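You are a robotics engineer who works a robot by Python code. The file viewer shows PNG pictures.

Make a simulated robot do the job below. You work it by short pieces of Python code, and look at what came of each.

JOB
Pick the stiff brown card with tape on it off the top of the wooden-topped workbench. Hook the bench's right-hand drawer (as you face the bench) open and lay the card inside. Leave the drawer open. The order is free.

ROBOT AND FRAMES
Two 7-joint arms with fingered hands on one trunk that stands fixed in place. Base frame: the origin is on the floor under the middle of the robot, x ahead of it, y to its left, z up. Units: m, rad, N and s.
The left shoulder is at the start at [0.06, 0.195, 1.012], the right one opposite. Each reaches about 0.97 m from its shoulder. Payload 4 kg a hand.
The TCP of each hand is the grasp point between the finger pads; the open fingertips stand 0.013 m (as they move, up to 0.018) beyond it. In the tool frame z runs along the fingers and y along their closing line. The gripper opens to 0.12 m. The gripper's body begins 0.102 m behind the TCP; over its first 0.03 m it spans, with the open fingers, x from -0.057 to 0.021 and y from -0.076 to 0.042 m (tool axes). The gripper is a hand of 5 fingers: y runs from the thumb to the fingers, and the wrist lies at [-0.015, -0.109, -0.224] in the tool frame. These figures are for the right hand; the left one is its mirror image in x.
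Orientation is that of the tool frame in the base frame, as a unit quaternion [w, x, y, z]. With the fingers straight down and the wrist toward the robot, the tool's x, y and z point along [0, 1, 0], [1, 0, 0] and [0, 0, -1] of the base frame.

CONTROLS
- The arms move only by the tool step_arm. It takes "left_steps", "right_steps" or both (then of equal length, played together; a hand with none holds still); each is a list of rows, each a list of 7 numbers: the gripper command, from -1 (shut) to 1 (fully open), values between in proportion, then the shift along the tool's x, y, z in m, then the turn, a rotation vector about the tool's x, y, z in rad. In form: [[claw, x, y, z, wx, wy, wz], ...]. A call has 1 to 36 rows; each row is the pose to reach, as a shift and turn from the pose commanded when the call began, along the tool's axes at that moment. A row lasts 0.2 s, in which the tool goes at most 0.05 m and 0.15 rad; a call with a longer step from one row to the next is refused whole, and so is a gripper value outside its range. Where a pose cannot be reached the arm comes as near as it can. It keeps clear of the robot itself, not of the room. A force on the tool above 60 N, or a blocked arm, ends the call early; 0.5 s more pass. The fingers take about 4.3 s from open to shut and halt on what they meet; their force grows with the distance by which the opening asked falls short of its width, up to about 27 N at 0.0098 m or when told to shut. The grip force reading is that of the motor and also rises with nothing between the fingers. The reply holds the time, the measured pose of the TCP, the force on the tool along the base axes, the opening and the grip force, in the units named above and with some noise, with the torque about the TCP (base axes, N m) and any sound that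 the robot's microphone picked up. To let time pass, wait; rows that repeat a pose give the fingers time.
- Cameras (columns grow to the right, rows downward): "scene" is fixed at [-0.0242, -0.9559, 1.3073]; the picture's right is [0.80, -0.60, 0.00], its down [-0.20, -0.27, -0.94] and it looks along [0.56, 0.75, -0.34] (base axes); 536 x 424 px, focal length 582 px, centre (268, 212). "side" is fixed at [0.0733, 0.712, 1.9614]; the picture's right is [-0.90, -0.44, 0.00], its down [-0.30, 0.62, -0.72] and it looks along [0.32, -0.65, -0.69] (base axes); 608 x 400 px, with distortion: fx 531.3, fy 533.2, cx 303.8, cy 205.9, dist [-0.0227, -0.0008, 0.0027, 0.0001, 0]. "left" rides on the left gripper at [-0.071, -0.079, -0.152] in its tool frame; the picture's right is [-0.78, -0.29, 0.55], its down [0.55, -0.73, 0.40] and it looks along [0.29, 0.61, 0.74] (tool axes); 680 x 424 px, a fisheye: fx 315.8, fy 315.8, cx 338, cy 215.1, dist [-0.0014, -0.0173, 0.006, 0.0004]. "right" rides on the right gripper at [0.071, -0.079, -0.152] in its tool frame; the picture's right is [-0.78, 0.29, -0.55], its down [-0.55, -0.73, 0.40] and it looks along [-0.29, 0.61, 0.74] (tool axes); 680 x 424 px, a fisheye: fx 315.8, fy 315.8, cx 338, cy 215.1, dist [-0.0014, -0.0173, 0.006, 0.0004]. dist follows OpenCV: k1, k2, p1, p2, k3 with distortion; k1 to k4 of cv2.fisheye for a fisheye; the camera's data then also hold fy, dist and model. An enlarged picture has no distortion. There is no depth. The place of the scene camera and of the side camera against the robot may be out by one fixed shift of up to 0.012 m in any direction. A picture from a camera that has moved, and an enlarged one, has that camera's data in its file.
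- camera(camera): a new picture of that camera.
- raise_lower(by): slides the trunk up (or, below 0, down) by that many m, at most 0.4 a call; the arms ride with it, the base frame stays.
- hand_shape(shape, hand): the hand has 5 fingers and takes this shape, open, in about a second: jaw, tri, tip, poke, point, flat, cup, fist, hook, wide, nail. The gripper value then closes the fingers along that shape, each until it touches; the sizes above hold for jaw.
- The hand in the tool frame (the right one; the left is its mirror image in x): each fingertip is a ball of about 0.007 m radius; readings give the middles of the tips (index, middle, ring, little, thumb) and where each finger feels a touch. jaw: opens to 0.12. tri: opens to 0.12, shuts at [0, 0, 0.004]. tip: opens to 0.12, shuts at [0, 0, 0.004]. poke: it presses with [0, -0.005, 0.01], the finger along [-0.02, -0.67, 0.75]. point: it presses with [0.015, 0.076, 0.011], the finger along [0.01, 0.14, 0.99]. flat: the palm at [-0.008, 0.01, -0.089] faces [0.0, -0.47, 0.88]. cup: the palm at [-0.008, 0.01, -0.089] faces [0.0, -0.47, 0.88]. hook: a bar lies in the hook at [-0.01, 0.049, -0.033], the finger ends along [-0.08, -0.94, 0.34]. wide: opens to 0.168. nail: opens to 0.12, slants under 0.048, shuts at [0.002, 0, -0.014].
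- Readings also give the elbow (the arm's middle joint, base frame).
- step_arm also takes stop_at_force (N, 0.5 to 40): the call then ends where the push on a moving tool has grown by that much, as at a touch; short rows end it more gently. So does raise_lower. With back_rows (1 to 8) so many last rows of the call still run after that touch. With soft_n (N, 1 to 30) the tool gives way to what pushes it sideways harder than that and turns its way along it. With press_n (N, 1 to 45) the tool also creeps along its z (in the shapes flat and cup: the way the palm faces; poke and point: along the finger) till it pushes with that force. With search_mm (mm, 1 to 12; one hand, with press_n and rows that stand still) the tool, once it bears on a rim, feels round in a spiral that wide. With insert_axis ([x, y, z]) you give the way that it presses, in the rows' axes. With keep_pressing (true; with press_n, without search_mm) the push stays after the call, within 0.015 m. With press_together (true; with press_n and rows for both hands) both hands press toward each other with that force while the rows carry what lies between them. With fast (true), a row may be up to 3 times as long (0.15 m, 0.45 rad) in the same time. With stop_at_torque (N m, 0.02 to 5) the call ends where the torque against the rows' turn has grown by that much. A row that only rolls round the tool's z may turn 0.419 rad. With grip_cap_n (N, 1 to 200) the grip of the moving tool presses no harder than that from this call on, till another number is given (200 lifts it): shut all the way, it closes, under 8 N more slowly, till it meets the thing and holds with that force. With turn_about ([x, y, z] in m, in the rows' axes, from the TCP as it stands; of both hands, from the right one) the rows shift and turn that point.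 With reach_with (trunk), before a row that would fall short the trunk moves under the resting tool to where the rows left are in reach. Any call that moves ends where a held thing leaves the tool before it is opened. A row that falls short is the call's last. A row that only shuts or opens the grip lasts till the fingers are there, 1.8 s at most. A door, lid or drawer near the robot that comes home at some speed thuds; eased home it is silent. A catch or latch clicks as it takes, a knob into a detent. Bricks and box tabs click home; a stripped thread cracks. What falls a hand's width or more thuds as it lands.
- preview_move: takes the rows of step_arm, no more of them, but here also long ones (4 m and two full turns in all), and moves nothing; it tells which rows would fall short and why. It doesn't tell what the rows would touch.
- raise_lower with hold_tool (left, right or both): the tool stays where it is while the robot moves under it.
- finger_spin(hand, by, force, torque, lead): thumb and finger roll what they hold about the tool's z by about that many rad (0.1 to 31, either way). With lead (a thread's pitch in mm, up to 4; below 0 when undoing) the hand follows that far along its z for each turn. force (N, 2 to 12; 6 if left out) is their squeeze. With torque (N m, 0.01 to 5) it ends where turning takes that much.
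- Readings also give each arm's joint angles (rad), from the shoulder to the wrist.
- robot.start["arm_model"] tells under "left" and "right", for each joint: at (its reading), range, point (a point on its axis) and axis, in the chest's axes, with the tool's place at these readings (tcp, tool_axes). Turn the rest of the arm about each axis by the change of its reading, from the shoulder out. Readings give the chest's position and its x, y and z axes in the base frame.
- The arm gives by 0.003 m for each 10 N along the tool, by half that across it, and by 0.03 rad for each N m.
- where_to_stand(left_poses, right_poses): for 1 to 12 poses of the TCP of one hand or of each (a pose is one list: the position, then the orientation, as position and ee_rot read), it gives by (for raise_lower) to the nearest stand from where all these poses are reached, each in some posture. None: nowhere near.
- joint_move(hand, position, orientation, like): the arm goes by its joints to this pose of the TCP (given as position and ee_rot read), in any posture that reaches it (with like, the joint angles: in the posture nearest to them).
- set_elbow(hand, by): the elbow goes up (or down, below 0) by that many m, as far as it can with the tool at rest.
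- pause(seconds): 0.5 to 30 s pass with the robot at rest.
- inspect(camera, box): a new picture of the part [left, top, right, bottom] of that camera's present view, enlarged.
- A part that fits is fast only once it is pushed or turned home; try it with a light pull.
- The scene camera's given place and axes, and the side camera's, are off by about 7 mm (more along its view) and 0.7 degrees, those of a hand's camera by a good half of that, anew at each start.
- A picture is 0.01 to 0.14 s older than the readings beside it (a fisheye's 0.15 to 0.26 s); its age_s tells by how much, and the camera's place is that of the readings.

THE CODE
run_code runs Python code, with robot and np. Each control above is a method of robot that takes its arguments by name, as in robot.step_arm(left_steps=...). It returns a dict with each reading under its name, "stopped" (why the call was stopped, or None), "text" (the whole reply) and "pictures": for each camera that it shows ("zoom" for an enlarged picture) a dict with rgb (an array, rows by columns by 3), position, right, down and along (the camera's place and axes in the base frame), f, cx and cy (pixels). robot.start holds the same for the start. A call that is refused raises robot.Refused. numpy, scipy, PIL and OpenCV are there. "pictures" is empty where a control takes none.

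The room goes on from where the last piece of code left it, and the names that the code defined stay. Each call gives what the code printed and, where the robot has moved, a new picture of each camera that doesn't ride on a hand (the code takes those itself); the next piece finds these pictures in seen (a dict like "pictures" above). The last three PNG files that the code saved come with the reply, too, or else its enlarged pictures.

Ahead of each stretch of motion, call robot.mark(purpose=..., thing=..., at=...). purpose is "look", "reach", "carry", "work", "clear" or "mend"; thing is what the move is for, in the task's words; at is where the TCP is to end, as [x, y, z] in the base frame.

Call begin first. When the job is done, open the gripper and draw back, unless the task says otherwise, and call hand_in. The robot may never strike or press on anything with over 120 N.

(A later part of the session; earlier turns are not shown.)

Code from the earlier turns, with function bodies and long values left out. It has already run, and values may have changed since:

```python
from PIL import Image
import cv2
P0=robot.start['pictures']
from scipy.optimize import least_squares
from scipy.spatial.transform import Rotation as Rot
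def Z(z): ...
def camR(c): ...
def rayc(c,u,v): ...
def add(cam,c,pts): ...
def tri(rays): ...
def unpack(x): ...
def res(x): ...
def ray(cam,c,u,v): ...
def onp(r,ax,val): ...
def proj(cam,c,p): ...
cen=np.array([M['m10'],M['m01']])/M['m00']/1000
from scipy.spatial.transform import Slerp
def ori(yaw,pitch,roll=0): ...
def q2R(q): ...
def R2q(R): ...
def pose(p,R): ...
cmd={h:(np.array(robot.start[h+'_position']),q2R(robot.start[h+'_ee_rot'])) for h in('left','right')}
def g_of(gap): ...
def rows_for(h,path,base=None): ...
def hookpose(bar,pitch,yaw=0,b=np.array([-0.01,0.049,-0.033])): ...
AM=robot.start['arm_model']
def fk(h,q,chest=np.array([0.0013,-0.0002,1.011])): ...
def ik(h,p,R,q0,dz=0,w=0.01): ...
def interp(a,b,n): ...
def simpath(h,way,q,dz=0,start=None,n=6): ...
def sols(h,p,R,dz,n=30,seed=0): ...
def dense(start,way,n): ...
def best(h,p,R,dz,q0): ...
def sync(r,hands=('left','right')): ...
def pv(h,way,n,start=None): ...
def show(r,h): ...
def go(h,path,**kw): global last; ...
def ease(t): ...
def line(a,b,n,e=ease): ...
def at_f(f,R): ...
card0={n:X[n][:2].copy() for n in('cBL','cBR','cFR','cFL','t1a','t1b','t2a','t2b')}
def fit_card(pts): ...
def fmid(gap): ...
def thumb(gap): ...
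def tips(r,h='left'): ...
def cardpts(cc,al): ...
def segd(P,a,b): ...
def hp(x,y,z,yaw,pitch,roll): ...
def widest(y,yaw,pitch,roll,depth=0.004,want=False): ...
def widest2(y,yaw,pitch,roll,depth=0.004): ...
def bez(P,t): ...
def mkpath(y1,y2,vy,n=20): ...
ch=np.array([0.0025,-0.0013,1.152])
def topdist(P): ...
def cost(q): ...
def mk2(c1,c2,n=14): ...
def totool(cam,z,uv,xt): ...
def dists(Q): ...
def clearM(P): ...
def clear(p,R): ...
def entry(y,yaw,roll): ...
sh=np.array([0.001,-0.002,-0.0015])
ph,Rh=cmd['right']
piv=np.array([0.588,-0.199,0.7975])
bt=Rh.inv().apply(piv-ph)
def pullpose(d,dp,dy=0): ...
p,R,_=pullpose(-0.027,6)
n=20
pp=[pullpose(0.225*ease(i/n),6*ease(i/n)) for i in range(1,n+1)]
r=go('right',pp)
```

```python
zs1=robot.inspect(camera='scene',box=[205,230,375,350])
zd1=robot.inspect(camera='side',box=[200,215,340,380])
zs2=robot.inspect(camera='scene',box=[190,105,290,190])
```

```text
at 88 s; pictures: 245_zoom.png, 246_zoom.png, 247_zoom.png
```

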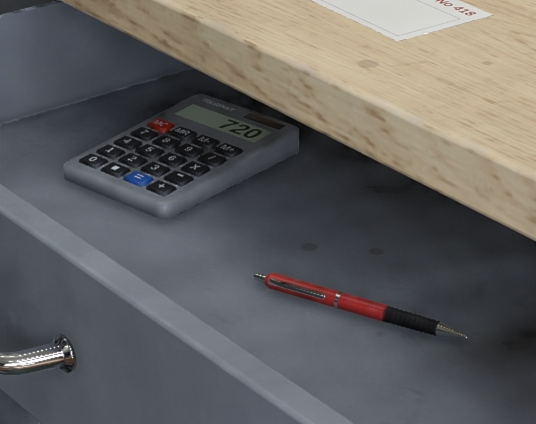

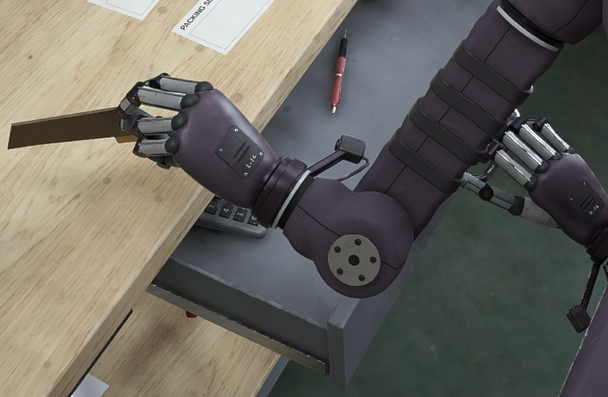

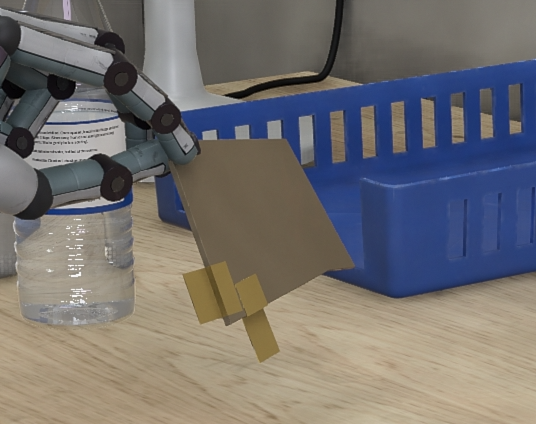

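```python
pa=tri([ray('scene',Z(zs1),254,275),ray('side',Z(zd1),333,114)]); pb=tri([ray('scene',Z(zs1),469,338),ray('side',Z(zd1),346,28)]); print('pen',pa,pb)
zf=pa[2]-0.005
print('calc',[onp(ray('scene',Z(zs1),*uv),2,zf) for uv in((65,178),(163,218),(299,153))], tri([ray('scene',Z(zs1),65,166),ray('side',Z(zd1),264,237)]))
print('left wall foot',[onp(ray('scene',Z(zs1),*uv),2,zf) for uv in((0,124),(190,68))])
print('front top left',tri([ray('scene',P0['scene'],128,235),ray('side',Z(zd1),343,329)]), 'inner',onp(ray('side',Z(zd1),328,322),2,0.86),'right', onp(ray('scene',P0['scene'],331,377),2,0.86),onp(ray('scene',P0['scene'],341,373),2,0.86))
print('right wall top',onp(ray('scene',P0['scene'],342,383),0,0.422))
pts={'cBL':tri([ray('scene',Z(zs2),355,267),ray('side',Z(zd1),8,148)]),'cFL':tri([ray('scene',Z(zs2),286,140),ray('side',Z(zd1),12,123)]),'t2b':tri([ray('scene',Z(zs2),280,351),ray('side',Z(zd1),117,143)])}
print(pts)
pl_,Rl_=np.array(r['left_position']),q2R(r['left_ee_rot'])
ob=[('scene',zs2,'cBL',(355,267)),('scene',zs2,'cFL',(286,140)),('scene',zs2,'cBR',(228,326)),('scene',zs2,'t2b',(280,351)),('scene',zs2,'t2a',(260,362)),('scene',zs2,'t1a',(182,274)),('scene',zs2,'t1b',(200,324)),('side',zd1,'cBL',(8,147)),('side',zd1,'cFL',(12,122)),('side',zd1,'t2b',(117,143))]
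def cl(n): return np.r_[card0[n]-cen,-0.003 if n[0]=='t' else 0]
def fitpose(ob,x0):
    def f(x): return np.concatenate([proj(c,Z(z),x[:3]+Rot.from_rotvec(x[3:]).apply(cl(n)))-uv for c,z,n,uv in ob])
    s=least_squares(f,x0); return s.x[:3]-[0,0,0.002],Rot.from_rotvec(s.x[3:]),np.abs(s.fun).max()
cw,Rc,e=fitpose(ob,np.r_[0.68,0.14,0.99,0.8,0.5,-0.3]); print(cw,Rc.apply([0,0,1]),e)
print({n:cw+Rc.apply(cl(n)) for n in card0})
card_tool={n:Rl_.inv().apply(cw+Rc.apply(cl(n))-pl_) for n in card0}; Rct=Rl_.inv()*Rc; print(card_tool,Rct.apply([0,0,1]))
```

```text
pen [ 0.5879 -0.1698  0.7545] [ 0.6404 -0.3043  0.7554]
calc [array([0.5754, 0.0255, 0.7495]), array([ 0.5941, -0.0652,  0.7495]), array([ 0.7289, -0.0428,  0.7495])] [0.5725 0.024  0.7585]
left wall foot [array([0.5866, 0.132 , 0.7495]), array([0.7613, 0.1322, 0.7495])]
front top left [0.408  0.1395 0.8583] inner [0.4231 0.1405 0.86  ] right [ 0.4078 -0.4938  0.86  ] [ 0.4239 -0.4952  0.86  ]
right wall top [ 0.422  -0.4997  0.8481]
{'cBL': array([0.7645, 0.1647, 0.9626]), 'cFL': array([0.7341, 0.1758, 1.0278]), 't2b': array([0.6796, 0.1039, 0.9492])}
[0.6908 0.1348 1.0011] [ 0.5114 -0.7689  0.3839] 2.6339844058136066
{'cBL': array([0.7652, 0.1643, 0.961 ]), 'cBR': array([0.6419, 0.0867, 0.9698]), 'cFR': array([0.6322, 0.1191, 1.0477]), 'cFL': array([0.734, 0.176, 1.026]), 't1a': array([0.6185, 0.0879, 0.9957]), 't1b': array([0.621 , 0.0792, 0.9748]), 't2a': array([0.659, 0.091, 0.948]), 't2b': array([0.6785, 0.1035, 0.9469]), 'kink': array([0.7388, 0.1497, 0.9668])}
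{'cBL': array([ 0.0422, -0.0288,  0.154 ]), 'cBR': array([-0.0359, -0.0616,  0.0352]), 'cFR': array([-0.0035,  0.0084, -0.0002]), 'cFL': array([0.0538, 0.0219, 0.1027]), 't1a': array([-0.0348, -0.0451,  0.0044]), 't1b': array([-0.0436, -0.0639,  0.0138]), 't2a': array([-0.0316, -0.0765,  0.0585]), 't2b': array([-0.0191, -0.071 ,  0.0773]), 'kink': array([ 0.0274, -0.0321,  0.1272])} [-0.7662  0.5351  0.3559]
at 88 s; pictures: none, as the robot has not moved
```

```python
pe,Re=cmd['right']
def exitpath(end,yaw,n=10):
    out=[(pe+[0.0015,0,0.004],Re,1),(pe+[0.002,0,0.013],Re,1),(pe+[0.001,0,0.024],Re,1)]
    a=out[-1][0]
    for t in np.linspace(0,1,n+1)[1:]:
        u=0.35*t+0.65*ease(t)
        out.append((bez([a,a+[-0.02,0,0.035],a+[-0.055,-0.04,0.02],end],u),Rot.from_euler('z',yaw*ease(u),degrees=True)*Re,1))
    return out
for end,yaw in (([0.32,-0.29,0.77],15),([0.31,-0.33,0.77],25),([0.30,-0.33,0.75],30)):
    ex=exitpath(np.array(end),yaw)
    print(end,[min(v[0] for k,v in clear(p+[0.25,0,0]-sh,R).items() if k!='top') for p,R,g in ex],robot.preview_move(right_steps=rows_for('right',ex))['text'].split('\n')[0])
nT=Rct.apply([0,0,1]); aT=card_tool['cBL']-card_tool['cFR']; aT/=np.linalg.norm(aT); lT=np.cross(nT,aT)
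BT=Rot.from_matrix(np.stack([aT,lT,nT],1))
def layR(head,tau,bank=0): return Rot.from_euler('ZYX',[head,tau,bank],degrees=True)*BT.inv()
print({n:BT.inv().apply(v-card_tool['cFR'])[:2] for n,v in card_tool.items()})
for head in (-75,-90):
  for bank in (0,20,40):
    for tau,p in ((55,[0.50,-0.2,0.885]),(60,[0.50,-0.14,0.78])):
        R=layR(head,tau,bank); m,q,pp,e=best('left',np.array(p),R,0.141,np.array([-0.5,1.2,-0.3,1.8,0.0,-1.3,0.6]))
        print(head,bank,tau,'%.2f'%m,q.round(2),'elb',pp[3].round(2),'wr',pp[5].round(3),'cam',(p+R.apply([-0.071,-0.079,-0.152])).round(3),'%.4f'%e)
```

```text
[0.32, -0.29, 0.77] [0.2, 1.3, 7.1, 10.1, 13.8, 16.4, 19.3, 23.2, 28.4, 34.1, 42.1, 51.9, 58.5] every row is in reach
[0.31, -0.33, 0.77] [0.2, 1.3, 7.1, 10.1, 13.7, 16.3, 19.6, 24.9, 32.6, 44.4, 63.4, 78.6, 81.6] every row is in reach
[0.3, -0.33, 0.75] [0.2, 1.3, 7.1, 10.1, 13.6, 16.0, 18.8, 23.9, 30.5, 46.3, 66.9, 85.4, 92.0] every row is in reach
{'cBL': array([ 0.1651, -0.    ]), 'cBR': array([ 0.0399, -0.075 ]), 'cFR': array([0., 0.]), 'cFL': array([0.109 , 0.0468]), 't1a': array([ 0.0077, -0.0616]), 't1b': array([ 0.0184, -0.0818]), 't2a': array([ 0.0663, -0.0839]), 't2b': array([ 0.086 , -0.0718]), 'kink': array([ 0.1368, -0.0119])}
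-75 0 55 0.45 [-0.98  1.34 -0.35  2.12  0.05 -1.44  0.85] elb [ 0.27 -0.06  1.29] wr [ 0.359 -0.004  0.947] cam [ 0.364 -0.115  0.979] 0.0000
-75 0 60 0.47 [-0.03  1.36  0.23  2.1  -0.41 -1.28  0.04] elb [0.41 0.19 1.19] wr [0.361 0.05  0.862] cam [ 0.366 -0.064  0.884] 0.0000
-75 20 55 0.43 [-0.19  1.17  0.18  2.13 -0.63 -1.21  0.12] elb [0.39 0.16 1.27] wr [0.409 0.026 0.936] cam [ 0.377 -0.082  0.959] 0.0000
-75 20 60 0.52 [ 0.06  1.34  0.17  2.04 -0.83 -1.13  0.01] elb [0.41 0.22 1.19] wr [0.411 0.081 0.851] cam [ 0.379 -0.029  0.866] 0.0000
-75 40 55 0.53 [-0.08  1.17  0.17  2.03 -1.08 -1.07  0.13] elb [0.4  0.2  1.26] wr [0.467 0.042 0.936] cam [ 0.402 -0.054  0.944] 0.0000
-75 40 60 0.64 [ 0.09  1.33  0.12  1.93 -1.26 -1.02  0.09] elb [0.41 0.24 1.19] wr [0.468 0.096 0.852] cam [0.404 0.    0.853] 0.0000
-90 0 55 0.44 [-0.34  1.15  0.06  2.12 -0.56 -1.2   0.42] elb [0.38 0.13 1.3 ] wr [0.415 0.026 0.947] cam [ 0.391 -0.083  0.979] 0.0000
-90 0 60 0.52 [-0.01  1.32  0.14  2.04 -0.75 -1.1   0.2 ] elb [0.41 0.21 1.2 ] wr [0.415 0.079 0.862] cam [ 0.391 -0.032  0.884] 0.0000
-90 20 55 0.55 [-0.1   1.17  0.15  2.02 -1.06 -1.06  0.34] elb [0.4  0.19 1.26] wr [0.471 0.042 0.936] cam [ 0.412 -0.055  0.959] 0.0000
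-90 20 60 0.65 [ 0.08  1.34  0.11  1.92 -1.23 -1.01  0.27] elb [0.41 0.23 1.19] wr [0.471 0.097 0.851] cam [ 0.412 -0.002  0.866] 0.0000
-90 40 55 0.73 [ 0.02  1.23  0.2   1.84 -1.57 -0.99  0.44] elb [0.4  0.22 1.23] wr [0.531 0.042 0.936] cam [ 0.443 -0.034  0.944] 0.0000
-90 40 60 0.68 [ 0.09  1.38  0.06  1.72 -1.68 -1.03  0.41] elb [0.41 0.23 1.17] wr [0.531 0.097 0.852] cam [0.443 0.021 0.853] 0.0000
at 88 s; pictures: scene, side
```

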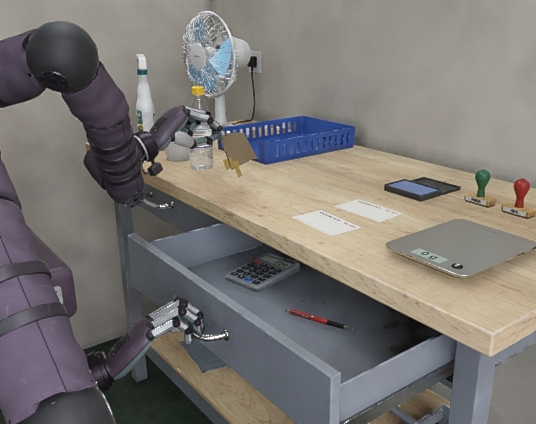

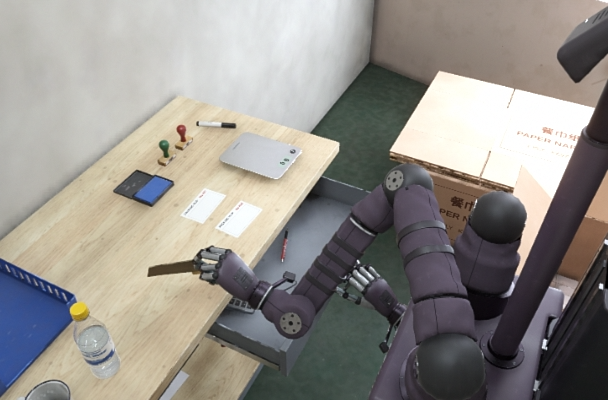

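```python
ex=exitpath(np.array([0.31,-0.31,0.765]),22)
robot.mark(purpose='clear',thing="the bench's right-hand drawer",at=[0.31,-0.31,0.765])
r=go('right',ex)
print(r['left_fingertips'],r.get('left_touch'),r['left_finger_force'])
CT=np.array(list(card_tool.values()))
pL0,RL0=cmd['left']
R_td=layR(-88,55,25); p_td=np.array([0.517,-0.235,0.748])-[0,0,R_td.apply(card_tool['cBL'])[2]]
print('touchdown',p_td,np.degrees((RL0.inv()*R_td).magnitude()))
sl=Slerp([0,1],Rot.concatenate([RL0,R_td])); n=24; carry=[]
for i in range(1,n+1):
    t=i/n; u=ease(t); ur=ease(min(1,t/0.85))
    p=bez([pL0,[0.53,0.06,1.09],[0.50,-0.17,1.10],p_td+[0,0,0.012]],u); R=sl(ur); carry.append((p,R,-1))
    W=p+R.apply(CT); print(p,'card low %.3f xmax %.3f xmin %.3f top %.3f'%(W[:,2].min(),W[:,0].max(),W[:,0].min(),topdist(W)),'wrist',p+R.apply([0.015,-0.109,-0.224]))
print(max((a[1].inv()*b[1]).magnitude() for a,b in zip(carry,carry[1:])))
fin=(np.array([0.515,-0.17,0.788]),layR(-88,70,25),-1)
print(robot.preview_move(left_steps=rows_for('left',carry+dense(carry[-1],[fin],[5])))['text'].split('\n')[0])
```

```text
stopped: None
time_s: 91.0
right_position: [0.3099, -0.3102, 0.7666]
right_ee_rot: [0.443, 0.511, 0.643, 0.36]
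right_wrist_force: [-0.4, 0.3, -0.1]
right_ft_torque: [-0.02, 0.01, -0.02]
right_finger_gap: 0.0396
right_finger_force: 0.1
right_shape: hook
right_fingertips: [[0.0072, 0.0367, -0.0167], [-0.0102, 0.041, -0.009], [-0.0284, 0.0347, -0.0165], [-0.0459, 0.0253, -0.033], [0.0563, 0.0664, -0.0474]]
right_joint angles: [1.557, 1.363, -0.056, 2.241, -1.894, -1.703, -1.035]
right_elbow: [0.0624, -0.537, 1.0656]
right joints allow a turn about the tool's z of: [1.222, -1.745]
trunk travel left (down, up): [-0.574, 0.016]
chest position: [0.002, -0.0019, 1.1514]
[[-0.0098, 0.0072, 0.0069], [0.0097, -0.0033, 0.0023], [0.0237, -0.0064, -0.0778], [0.0378, -0.0068, -0.0828], [0.0, 0.0015, 0.0039]] [[-0.007, 0.0057, 0.0061], None, None, None, [0.0002, 0.0015, 0.0046]] 14.9
touchdown [ 0.517  -0.235   0.8759] 85.89346949008284
[0.6285 0.124  1.0408] card low 0.947 xmax 0.763 xmin 0.617 top 0.047 wrist [0.3808 0.1413 1.016 ]
[0.6242 0.121  1.0429] card low 0.949 xmax 0.759 xmin 0.611 top 0.049 wrist [0.3767 0.1448 1.0212]
[0.6175 0.1157 1.0462] card low 0.952 xmax 0.752 xmin 0.602 top 0.052 wrist [0.3709 0.1499 1.0293]
[0.6089 0.108  1.0504] card low 0.955 xmax 0.743 xmin 0.590 top 0.055 wrist [0.3642 0.1558 1.0397]
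[0.599  0.0974 1.0551] card low 0.959 xmax 0.731 xmin 0.575 top 0.059 wrist [0.3578 0.1616 1.0516]
[0.5882 0.0837 1.0598] card low 0.961 xmax 0.717 xmin 0.559 top 0.061 wrist [0.3528 0.1665 1.0643]
[0.577  0.0669 1.0642] card low 0.961 xmax 0.702 xmin 0.542 top 0.061 wrist [0.3499 0.1696 1.0769]
[0.5659 0.0469 1.0676] card low 0.959 xmax 0.684 xmin 0.525 top 0.059 wrist [0.35   0.1702 1.0885]
[0.5554 0.0242 1.0697] card low 0.956 xmax 0.666 xmin 0.509 top 0.056 wrist [0.3533 0.1679 1.0981]
[ 0.5456 -0.0008  1.0698] card low 0.952 xmax 0.651 xmin 0.493 top 0.052 wrist [0.3602 0.1624 1.105 ]
[ 0.537  -0.0275  1.0674] card low 0.946 xmax 0.637 xmin 0.480 top 0.046 wrist [0.3703 0.1537 1.1084]
[ 0.5296 -0.055   1.0622] card low 0.938 xmax 0.623 xmin 0.468 top 0.038 wrist [0.3833 0.142  1.1077]
[ 0.5236 -0.0825  1.054 ] card low 0.928 xmax 0.610 xmin 0.459 top 0.029 wrist [0.3985 0.1278 1.1027]
[ 0.519  -0.1092  1.0427] card low 0.915 xmax 0.598 xmin 0.451 top 0.030 wrist [0.415  0.1119 1.0934]
[ 0.5157 -0.1342  1.0283] card low 0.900 xmax 0.587 xmin 0.446 top 0.041 wrist [0.432  0.0952 1.0799]
[ 0.5137 -0.1569  1.0113] card low 0.882 xmax 0.578 xmin 0.443 top 0.048 wrist [0.4484 0.0783 1.063 ]
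[ 0.5127 -0.1769  0.9921] card low 0.863 xmax 0.571 xmin 0.441 top 0.036 wrist [0.4634 0.0624 1.0434]
[ 0.5126 -0.1937  0.9717] card low 0.843 xmax 0.565 xmin 0.441 top 0.033 wrist [0.476  0.0479 1.0223]
[ 0.5131 -0.2074  0.9511] card low 0.823 xmax 0.562 xmin 0.441 top 0.036 wrist [0.4854 0.0356 1.001 ]
[ 0.514  -0.218   0.9314] card low 0.804 xmax 0.561 xmin 0.441 top 0.037 wrist [0.4907 0.0255 0.9809]
[ 0.5151 -0.2257  0.914 ] card low 0.786 xmax 0.562 xmin 0.442 top 0.042 wrist [0.4922 0.0178 0.9635]
[ 0.5161 -0.231   0.9002] card low 0.772 xmax 0.563 xmin 0.443 top 0.050 wrist [0.4932 0.0126 0.9496]
[ 0.5167 -0.234   0.8911] card low 0.763 xmax 0.563 xmin 0.444 top 0.056 wrist [0.4939 0.0095 0.9405]
[ 0.517  -0.235   0.8879] card low 0.760 xmax 0.564 xmin 0.444 top 0.059 wrist [0.4941 0.0085 0.9373]
0.11004604922227908
every row is in reach
at 91 s; pictures: scene, side
```

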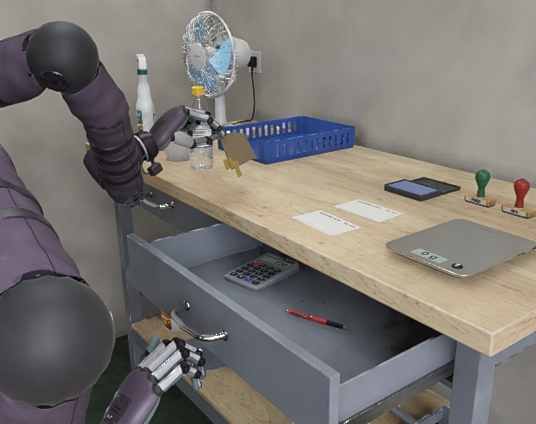

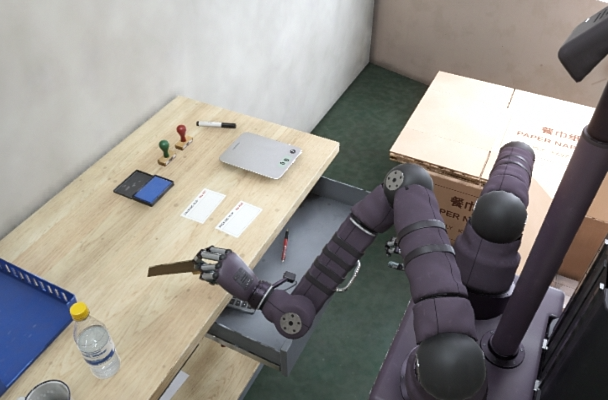

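```python
carry=[]
for i in range(1,n+1):
    t=i/n; u=ease(t); ur=ease(min(1,t/0.85))
    carry.append((bez([pL0,[0.57,0.05,1.08],[0.49,-0.17,1.10],p_td+[0,0,0.012]],u),sl(ur),-1))
print(min(topdist(p+R.apply(CT)) for p,R,g in carry))
t=robot.preview_move(left_steps=rows_for('left',carry+dense(carry[-1],[fin],[5])))['text'].split('\n')[0]; print(t)
assert t.startswith('every')
robot.mark(purpose='carry',thing='stiff brown card with tape on it',at=[0.515,-0.17,0.788])
r=go('left',carry); tips(r)
zs1=robot.inspect(camera='scene',box=[195,170,385,360])
zd1=robot.inspect(camera='side',box=[255,170,385,300])
pl=robot.camera(camera='left')['pictures']['left']
Image.fromarray(Z(zs1)['rgb']).save('s.png');Image.fromarray(Z(zd1)['rgb']).save('d.png');Image.fromarray(pl['rgb']).resize((1360,848),Image.LANCZOS).save('l.png')
```

```text
0.023052239745092084
every row is in reach
stopped: None
time_s: 96.2
left_position: [0.5144, -0.2373, 0.8862]
left_ee_rot: [0.428, 0.86, 0.22, -0.169]
left_wrist_force: [-0.4, 0.2, -0.7]
left_ft_torque: [-0.03, 0.0, -0.03]
left_finger_gap: 0.0
left_finger_force: 14.5
left_shape: tri
left_fingertips: [[-0.0098, 0.0072, 0.0069], [0.0097, -0.0033, 0.0023], [0.0237, -0.0064, -0.0778], [0.0378, -0.0068, -0.0828], [0.0, 0.0015, 0.0039]]
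left_touch: [[-0.0066, 0.0044, 0.0058], -, -, -, [-0.0001, 0.0012, 0.0038]]
left_joint angles: [-1.098, 1.735, -0.85, 1.805, -0.319, -1.782, 1.129]
left_elbow: [0.2426, -0.1105, 1.1744]
left joints allow a turn about the tool's z of: [3.491, -4.014]
trunk travel left (down, up): [-0.574, 0.016]
chest position: [0.0021, -0.0023, 1.1511]
tips [array([ 0.5092, -0.249 ,  0.8917]), array([ 0.5206, -0.2351,  0.878 ]), array([ 0.5391, -0.1652,  0.9155]), array([ 0.5513, -0.1577,  0.9113]), array([ 0.5148, -0.2413,  0.8849])] 
touch [array([ 0.5105, -0.2459,  0.8889]), array([ 0.5146, -0.241 ,  0.8849])]
at 96 s; pictures: scene, side, s.png, d.png, l.png
```

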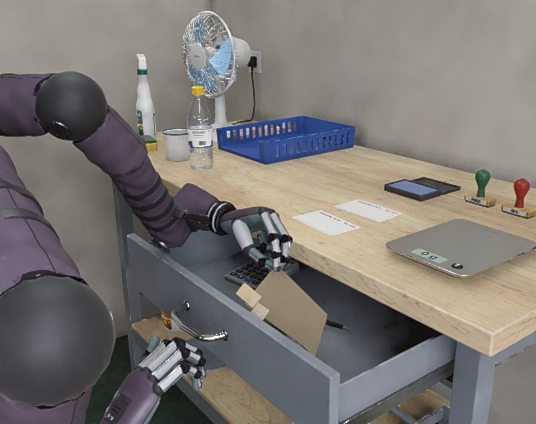

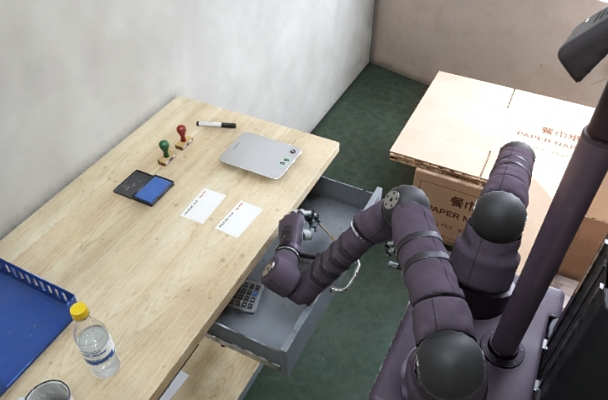

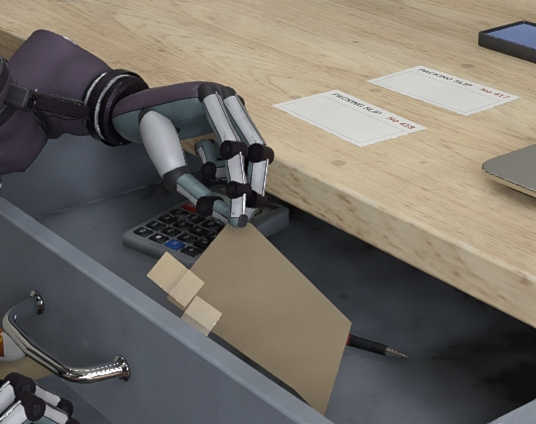

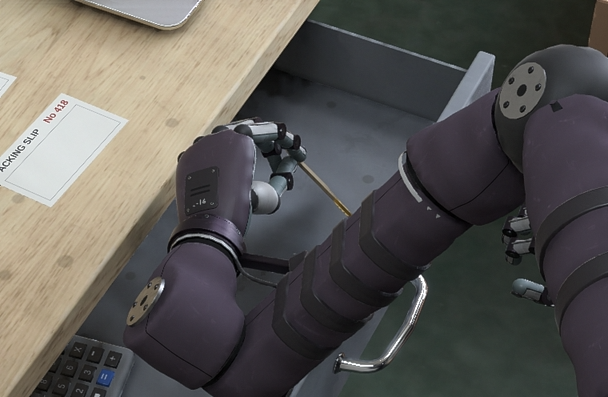

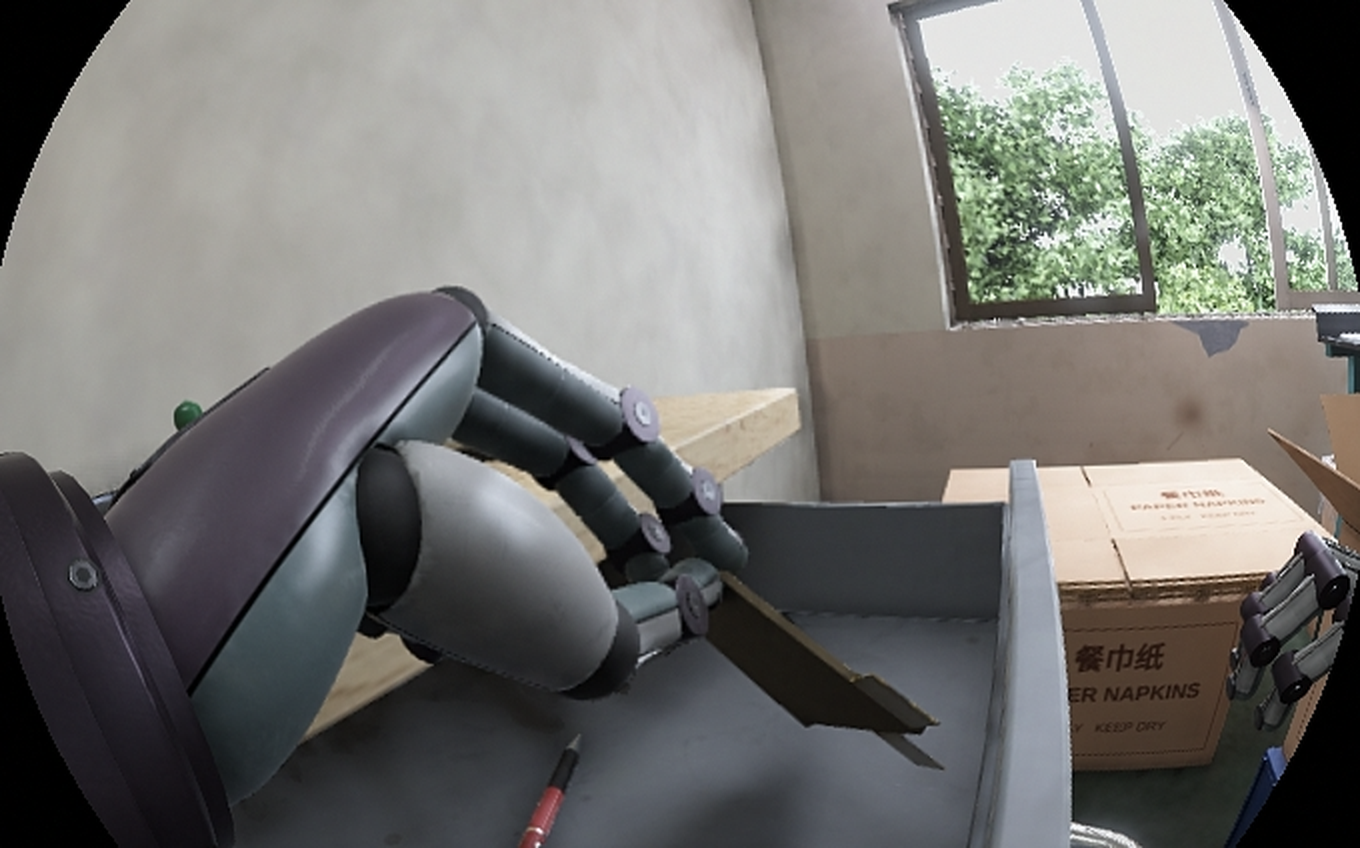

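```python
def fk_axes(h,q):
    m=AM[h]; R=np.eye(3); t=np.zeros(3); P=[];A=[]
    for i in range(7):
        p=np.array(m['point'][i]); a=np.array(m['axis'][i]); a/=np.linalg.norm(a)
        P.append(R@p+t+ch); A.append(R@a); Ri=Rot.from_rotvec(a*(q[i]-m['at'][i])).as_matrix(); t=t+R@(p-Ri@p); R=R@Ri
    return np.array(P),np.array(A)
def walld(P):
    dx=np.maximum(np.maximum(0.405-P[:,0],P[:,0]-0.424),0); dz=np.maximum(P[:,2]-0.858,0); return np.hypot(dx,dz).min()
def armclear(q):
    P,A=fk_axes('left',q); w=tri([(P[4],A[4]),(P[5],A[5])]); ax=(w-P[5])/np.linalg.norm(w-P[5])
    fore=np.array([w+(P[4]-w)*t for t in np.linspace(0,1,10)])
    e1=np.cross(ax,[0,0,1]); e1/=np.linalg.norm(e1); e2=np.cross(ax,e1)
    rim=np.array([c+0.04*(np.cos(a)*e1+np.sin(a)*e2) for c in (w+0.042*ax,w+0.02*ax,w,P[5],P[5]-0.04*ax) for a in np.linspace(0,6.28,24)])
    return w,round(walld(fore)-0.046,3),round(walld(rim),3),round(topdist(rim),3),rim
ql=np.array(r['left_joint angles']); out=armclear(ql); print(out[:4])
zz=robot.inspect(camera='scene',box=[110,160,250,280]); im=Z(zz)['rgb'].copy()
for t in out[4]:
    uv=proj('scene',Z(zz),t); cv2.circle(im,(int(uv[0]),int(uv[1])),1,(255,255,0),-1)
Image.fromarray(im).save('s.png')
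for head,tau,bank,p in ((-88,70,25,[0.515,-0.17,0.788]),(-88,78,25,[0.515,-0.17,0.788]),(-88,85,25,[0.515,-0.17,0.788]),(-88,78,35,[0.515,-0.17,0.795]),(-88,90,25,[0.515,-0.17,0.78])):
    q=ql.copy()
    for p_,R,g in interp(cmd['left']+(-1,),(p,layR(head,tau,bank),-1),6): q,e,er,pp=ik('left',p_,R,q,0.141)
    print(head,tau,bank,q.round(2),pp[3].round(2),pp[5].round(3),armclear(q)[:4])
```

```text
(array([ 0.4411, -0.0031,  0.9009]), np.float64(0.0), np.float64(0.0), np.float64(0.059))
-88 70 25 [-1.04  1.88 -0.91  1.8  -0.39 -1.71  1.08] [ 0.25 -0.1   1.12] [0.493 0.052 0.899] (array([0.4405, 0.0492, 0.8626]), np.float64(-0.029), np.float64(0.0), np.float64(0.048))
-88 78 25 [-1.12  1.87 -0.96  1.84 -0.45 -1.6   1.12] [ 0.23 -0.11  1.13] [0.494 0.034 0.929] (array([0.4424, 0.038 , 0.891 ]), np.float64(-0.008), np.float64(0.0), np.float64(0.051))
-88 85 25 [-1.18  1.86 -1.    1.86 -0.51 -1.51  1.17] [ 0.21 -0.12  1.14] [0.494 0.016 0.953] (array([0.4446, 0.0257, 0.9141]), np.float64(0.014), np.float64(0.005), np.float64(0.065))
-88 78 35 [-1.08  1.91 -1.05  1.76 -0.55 -1.71  1.09] [ 0.24 -0.11  1.12] [0.524 0.035 0.936] (array([0.4739, 0.0468, 0.8977]), np.float64(0.018), np.float64(0.015), np.float64(0.033))
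-88 90 25 [-1.22  1.87 -1.02  1.86 -0.55 -1.43  1.2 ] [ 0.2  -0.13  1.14] [0.495 0.001 0.96 ] (array([0.4463, 0.0152, 0.9219]), np.float64(0.022), np.float64(0.011), np.float64(0.07))
at 96 s; pictures: s.png
```

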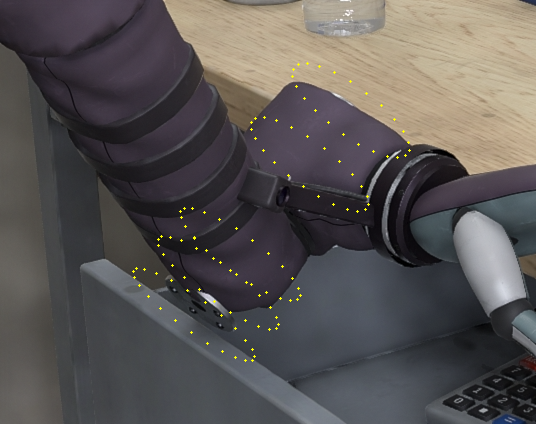

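```python
sync(r,('left',))
HL=np.array([(-0.01,0.031,-0.088),(0.009,0.037,-0.087),(0.028,0.033,-0.091),(0.046,0.026,-0.098),(0.009,0.036,-0.03),(-0.009,0.034,-0.035),(0.028,0.022,-0.038),(0.046,0.018,-0.052),(0.045,0.0,-0.12),(0.04,-0.03,-0.14)])
p0,R0=cmd['left']
lay=[]; q=ql.copy()
KK=[(0.517,-0.237,0.882,57,27),(0.519,-0.235,0.877,59,29),(0.520,-0.229,0.869,61,31),(0.521,-0.220,0.859,63.5,32),(0.521,-0.210,0.848,66,32),(0.521,-0.201,0.836,69,32),(0.521,-0.194,0.824,72,32),(0.521,-0.188,0.812,75,32),(0.521,-0.183,0.800,78,32),(0.521,-0.179,0.789,81,32),(0.521,-0.177,0.780,84,32),(0.521,-0.176,0.772,86,32)]
for x,y,z,tau,bank in KK:
    p=np.array([x,y,z]); R=layR(-88,tau,bank); lay.append((p,R,-1)); q,e,er,pp=ik('left',p,R,q,0.141)
    print(p,pp[5].round(3),armclear(q)[1:4],'hand-top %.3f'%(topdist(p+R.apply(HL))-0.012),'cam %.3f'%(walld((p+R.apply([-0.071,-0.079,-0.152]))[None])-0.018))
print(robot.preview_move(left_steps=rows_for('left',lay))['text'].split('\n')[0])
```

```text
[ 0.517 -0.237  0.882] [0.5   0.005 0.94 ] (np.float64(0.004), np.float64(0.001), np.float64(0.052)) hand-top 0.015 cam 0.080
[ 0.519 -0.235  0.877] [0.508 0.005 0.943] (np.float64(0.011), np.float64(0.012), np.float64(0.049)) hand-top 0.012 cam 0.079
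[ 0.52  -0.229  0.869] [0.516 0.009 0.943] (np.float64(0.016), np.float64(0.018), np.float64(0.045)) hand-top 0.010 cam 0.076
[ 0.521 -0.22   0.859] [0.52  0.014 0.944] (np.float64(0.019), np.float64(0.022), np.float64(0.043)) hand-top 0.009 cam 0.073
[ 0.521 -0.21   0.848] [0.52  0.02  0.943] (np.float64(0.018), np.float64(0.021), np.float64(0.042)) hand-top 0.007 cam 0.068
[ 0.521 -0.201  0.836] [0.52  0.024 0.943] (np.float64(0.018), np.float64(0.02), np.float64(0.042)) hand-top 0.000 cam 0.064
[ 0.521 -0.194  0.824] [0.52  0.025 0.942] (np.float64(0.019), np.float64(0.019), np.float64(0.041)) hand-top -0.002 cam 0.059
[ 0.521 -0.188  0.812] [0.52  0.025 0.942] (np.float64(0.018), np.float64(0.018), np.float64(0.04)) hand-top -0.002 cam 0.054
[ 0.521 -0.183  0.8  ] [0.521 0.023 0.941] (np.float64(0.018), np.float64(0.017), np.float64(0.039)) hand-top -0.002 cam 0.049
[ 0.521 -0.179  0.789] [0.521 0.019 0.94 ] (np.float64(0.019), np.float64(0.016), np.float64(0.038)) hand-top -0.002 cam 0.045
[ 0.521 -0.177  0.78 ] [0.521 0.013 0.941] (np.float64(0.02), np.float64(0.016), np.float64(0.039)) hand-top -0.002 cam 0.042
[ 0.521 -0.176  0.772] [0.521 0.008 0.94 ] (np.float64(0.02), np.float64(0.015), np.float64(0.038)) hand-top 0.002 cam 0.038
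every row is in reach
at 96 s; pictures: scene, side
```

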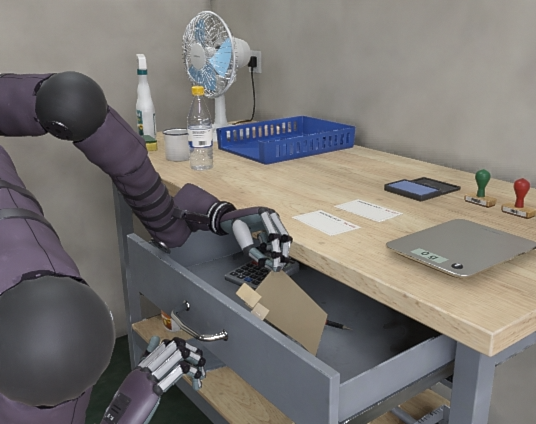

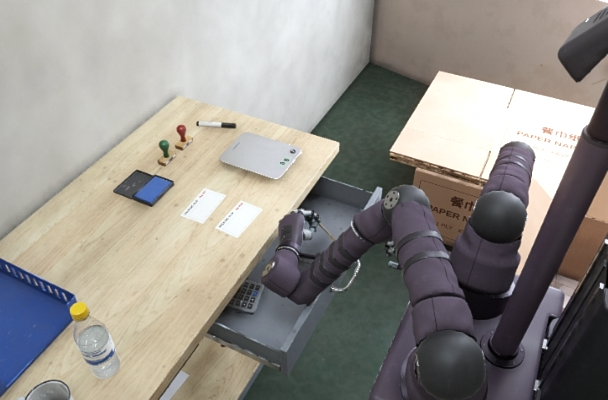

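```python
lay=[]; q=ql.copy()
KK=[(0.514,-0.237,0.883,57,27),(0.5135,-0.235,0.879,59,29),(0.513,-0.229,0.872,61.5,31),(0.512,-0.221,0.862,64,32),(0.511,-0.211,0.850,67,32),(0.510,-0.202,0.838,70,31.5),(0.510,-0.194,0.826,73,31),(0.510,-0.188,0.814,76,31),(0.510,-0.183,0.802,79,31),(0.510,-0.179,0.791,82,31),(0.510,-0.177,0.781,84.5,31),(0.510,-0.176,0.772,87,31)]
for x,y,z,tau,bank in KK:
    p=np.array([x,y,z]); R=layR(-88,tau,bank); lay.append((p,R,-1)); q,e,er,pp=ik('left',p,R,q,0.141)
    print(p,pp[5].round(3),[float(a) for a in armclear(q)[1:4]],'hand-top %.3f'%(topdist(p+R.apply(HL))-0.012))
r=go('left',lay[:7],grip_cap_n=4,stop_at_force=5); tips(r)
print(armclear(np.array(r['left_joint angles']))[:4])
def look():
    global zs1,zd1,pl
    zs1=robot.inspect(camera='scene',box=[120,170,385,380])
    zd1=robot.inspect(camera='side',box=[255,170,385,300])
    pl=robot.camera(camera='left')['pictures']['left']
    Image.fromarray(Z(zs1)['rgb']).save('s.png');Image.fromarray(Z(zd1)['rgb']).save('d.png');Image.fromarray(pl['rgb']).resize((1360,848),Image.LANCZOS).save('l.png')
look()
```

```text
[ 0.514 -0.237  0.883] [0.497 0.005 0.941] [0.004, 0.002, 0.055] hand-top 0.018
[ 0.5135 -0.235   0.879 ] [0.503 0.005 0.945] [0.01, 0.008, 0.054] hand-top 0.018
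[ 0.513 -0.229  0.872] [0.509 0.008 0.949] [0.015, 0.016, 0.053] hand-top 0.017
[ 0.512 -0.221  0.862] [0.511 0.012 0.949] [0.017, 0.018, 0.052] hand-top 0.018
[ 0.511 -0.211  0.85 ] [0.51  0.018 0.949] [0.016, 0.016, 0.053] hand-top 0.016
[ 0.51  -0.202  0.838] [0.508 0.021 0.949] [0.015, 0.014, 0.054] hand-top 0.012
[ 0.51  -0.194  0.826] [0.506 0.023 0.948] [0.014, 0.012, 0.054] hand-top 0.010
[ 0.51  -0.188  0.814] [0.507 0.022 0.947] [0.014, 0.011, 0.053] hand-top 0.010
[ 0.51  -0.183  0.802] [0.507 0.02  0.946] [0.013, 0.009, 0.052] hand-top 0.010
[ 0.51  -0.179  0.791] [0.507 0.016 0.946] [0.014, 0.009, 0.051] hand-top 0.009
[ 0.51  -0.177  0.781] [0.507 0.011 0.944] [0.013, 0.008, 0.05] hand-top 0.009
[ 0.51  -0.176  0.772] [0.508 0.005 0.943] [0.013, 0.007, 0.049] hand-top 0.011
stopped: None
time_s: 99.9
left_position: [0.5092, -0.192, 0.8264]
left_ee_rot: [0.285, 0.926, 0.204, -0.14]
left_wrist_force: [-0.5, -0.3, 0.3]
left_ft_torque: [-0.15, -0.01, -0.02]
left_finger_gap: 0.0
left_finger_force: 3.9
left_shape: tri
left_fingertips: [[-0.0129, 0.0073, 0.0078], [0.0092, -0.0026, 0.003], [0.0238, -0.0078, -0.0722], [0.0371, -0.0089, -0.0801], [-0.0007, -0.0019, 0.0042]]
left_touch: [[-0.0076, 0.0061, 0.0101], -, -, -, [-0.0005, -0.0012, 0.0026]]
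left_joint angles: [-1.075, 1.731, -0.916, 1.852, -0.578, -1.656, 1.018]
left_elbow: [0.2528, -0.1024, 1.1762]
left joints allow a turn about the tool's z of: [3.491, -3.84]
trunk travel left (down, up): [-0.574, 0.016]
chest position: [0.0014, -0.002, 1.1518]
tips [array([ 0.5001, -0.2059,  0.8285]), array([ 0.5157, -0.1891,  0.8193]), array([ 0.5368, -0.1368,  0.8714]), array([ 0.5491, -0.1274,  0.8722]), array([ 0.5071, -0.1932,  0.8224])] 
touch [array([ 0.5039, -0.2048,  0.8241]), array([ 0.5078, -0.1928,  0.8239])]
(array([0.4503, 0.0298, 0.9153]), np.float64(0.017), np.float64(0.01), np.float64(0.054))
at 100 s; pictures: scene, side, s.png, d.png, l.png
```

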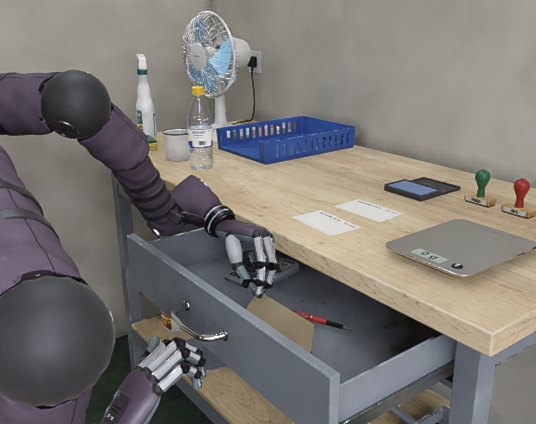

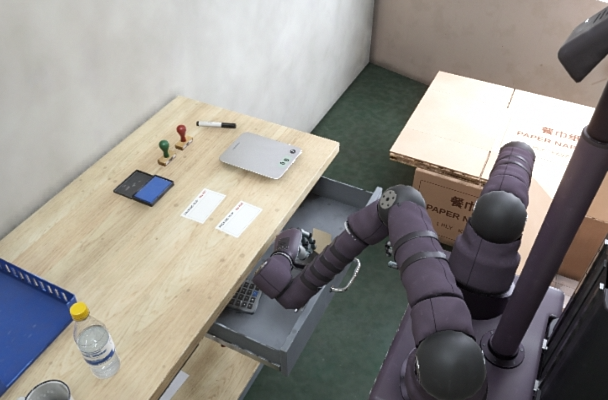

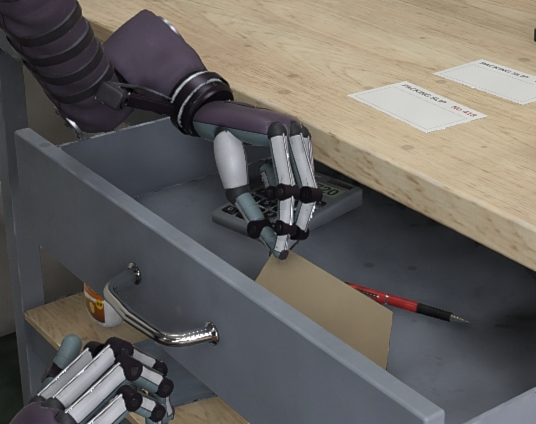

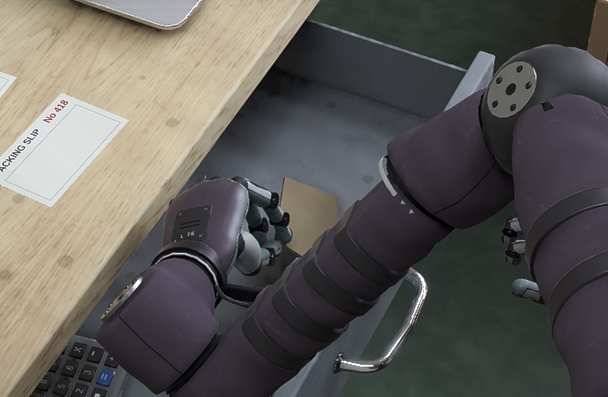

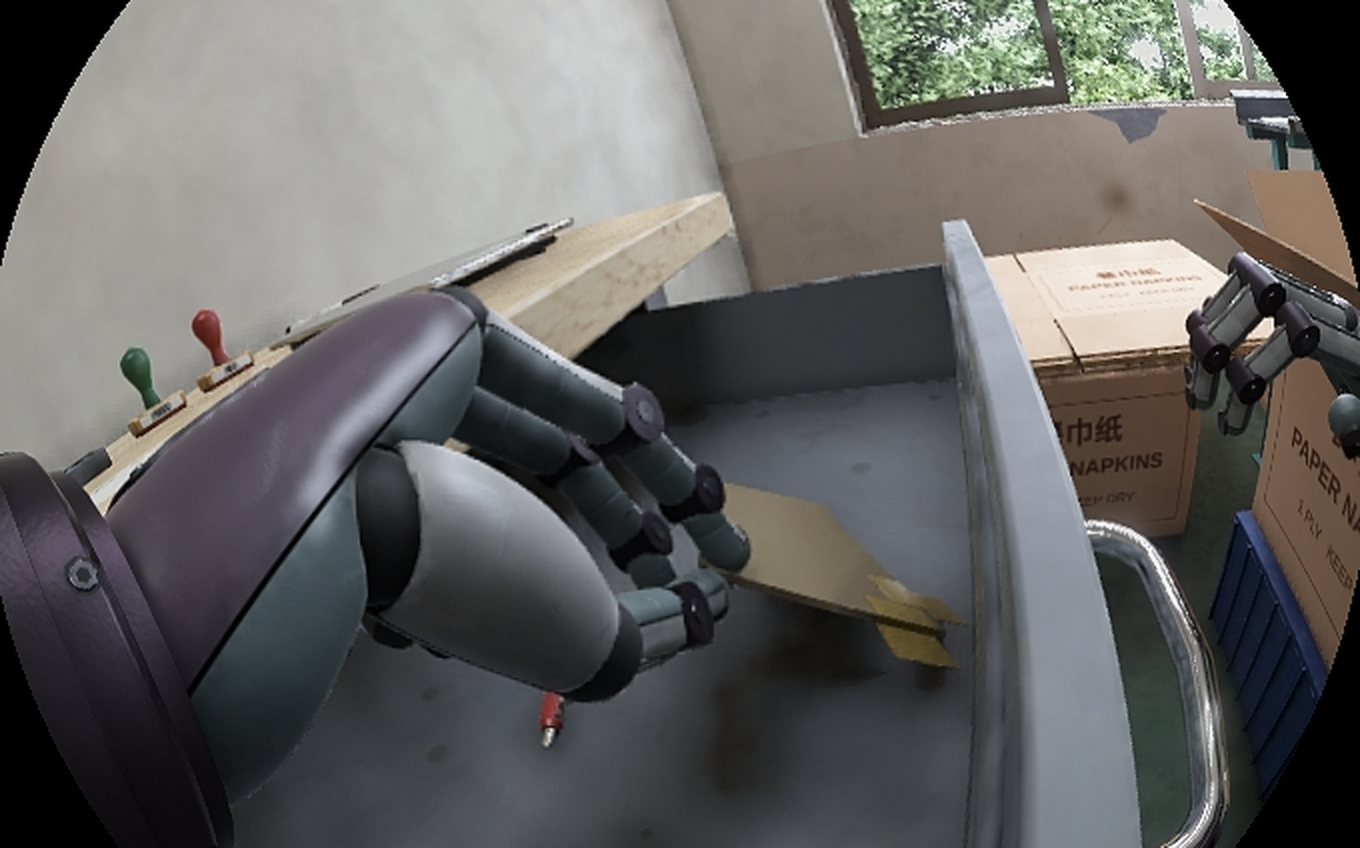

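```python
zl_=robot.inspect(camera='left',box=[330,225,500,350]); Image.fromarray(Z(zl_)['rgb']).save('l.png')
plz={'pictures':{'zoom':pl}}
ob=[('scene',zs1,'cFL',(393,310)),('scene',zs1,'cFR',(271,253)),('side',zd1,'cFL',(284,177)),('side',zd1,'cBL',(336,196)),('left',plz,'cBL',(824/2,504/2)),('left',plz,'t1b',(958/2,667/2)),('left',plz,'t1a',(897/2,657/2)),('left',plz,'t2a',(964/2,624/2))]
cw,Rc,e=fitpose(ob,np.r_[0.5,-0.26,0.79,Rot.from_euler('ZYX',[-88,28,25],degrees=True).as_rotvec()]); print(cw,Rc.as_euler('ZYX',degrees=True),e)
print({n:cw+Rc.apply(cl(n)) for n in card0})
print('wall foot',[onp(ray('left',pl,u/2,v/2),2,0.748) for u,v in((972,600),(968,800),(957,380))])
for p,R,g in lay[7:]: print(p+R.apply(thumb(0.013)),p+R.apply(fmid(0.013)))
```

```text
[ 0.4985 -0.2608  0.7871] [-151.8572   37.6232   -9.6623] 6.456341520113654
{'cBL': array([ 0.509 , -0.3411,  0.7487]), 'cBR': array([ 0.4384, -0.2165,  0.7768]), 'cFR': array([ 0.504 , -0.1954,  0.8264]), 'cFL': array([ 0.549 , -0.3004,  0.7944]), 't1a': array([ 0.4507, -0.1893,  0.7951]), 't1b': array([ 0.433 , -0.1949,  0.7818]), 't2a': array([ 0.4325, -0.2368,  0.7584]), 't2b': array([ 0.444 , -0.2564,  0.7541]), 'kink': array([ 0.4975, -0.3138,  0.7572])}
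wall foot [array([ 0.4296, -0.2632,  0.748 ]), array([ 0.4288, -0.1693,  0.748 ]), array([ 0.4291, -0.4785,  0.748 ])]
[ 0.5029 -0.1787  0.8046] [ 0.5162 -0.2009  0.8153]
[ 0.5029 -0.1732  0.7931] [ 0.5162 -0.196   0.8026]
[ 0.5029 -0.1688  0.7826] [ 0.5162 -0.192   0.7909]
[ 0.5029 -0.1664  0.7731] [ 0.5162 -0.19    0.7804]
[ 0.5029 -0.1651  0.7646] [ 0.5162 -0.189   0.7708]
at 100 s; pictures: l.png
```

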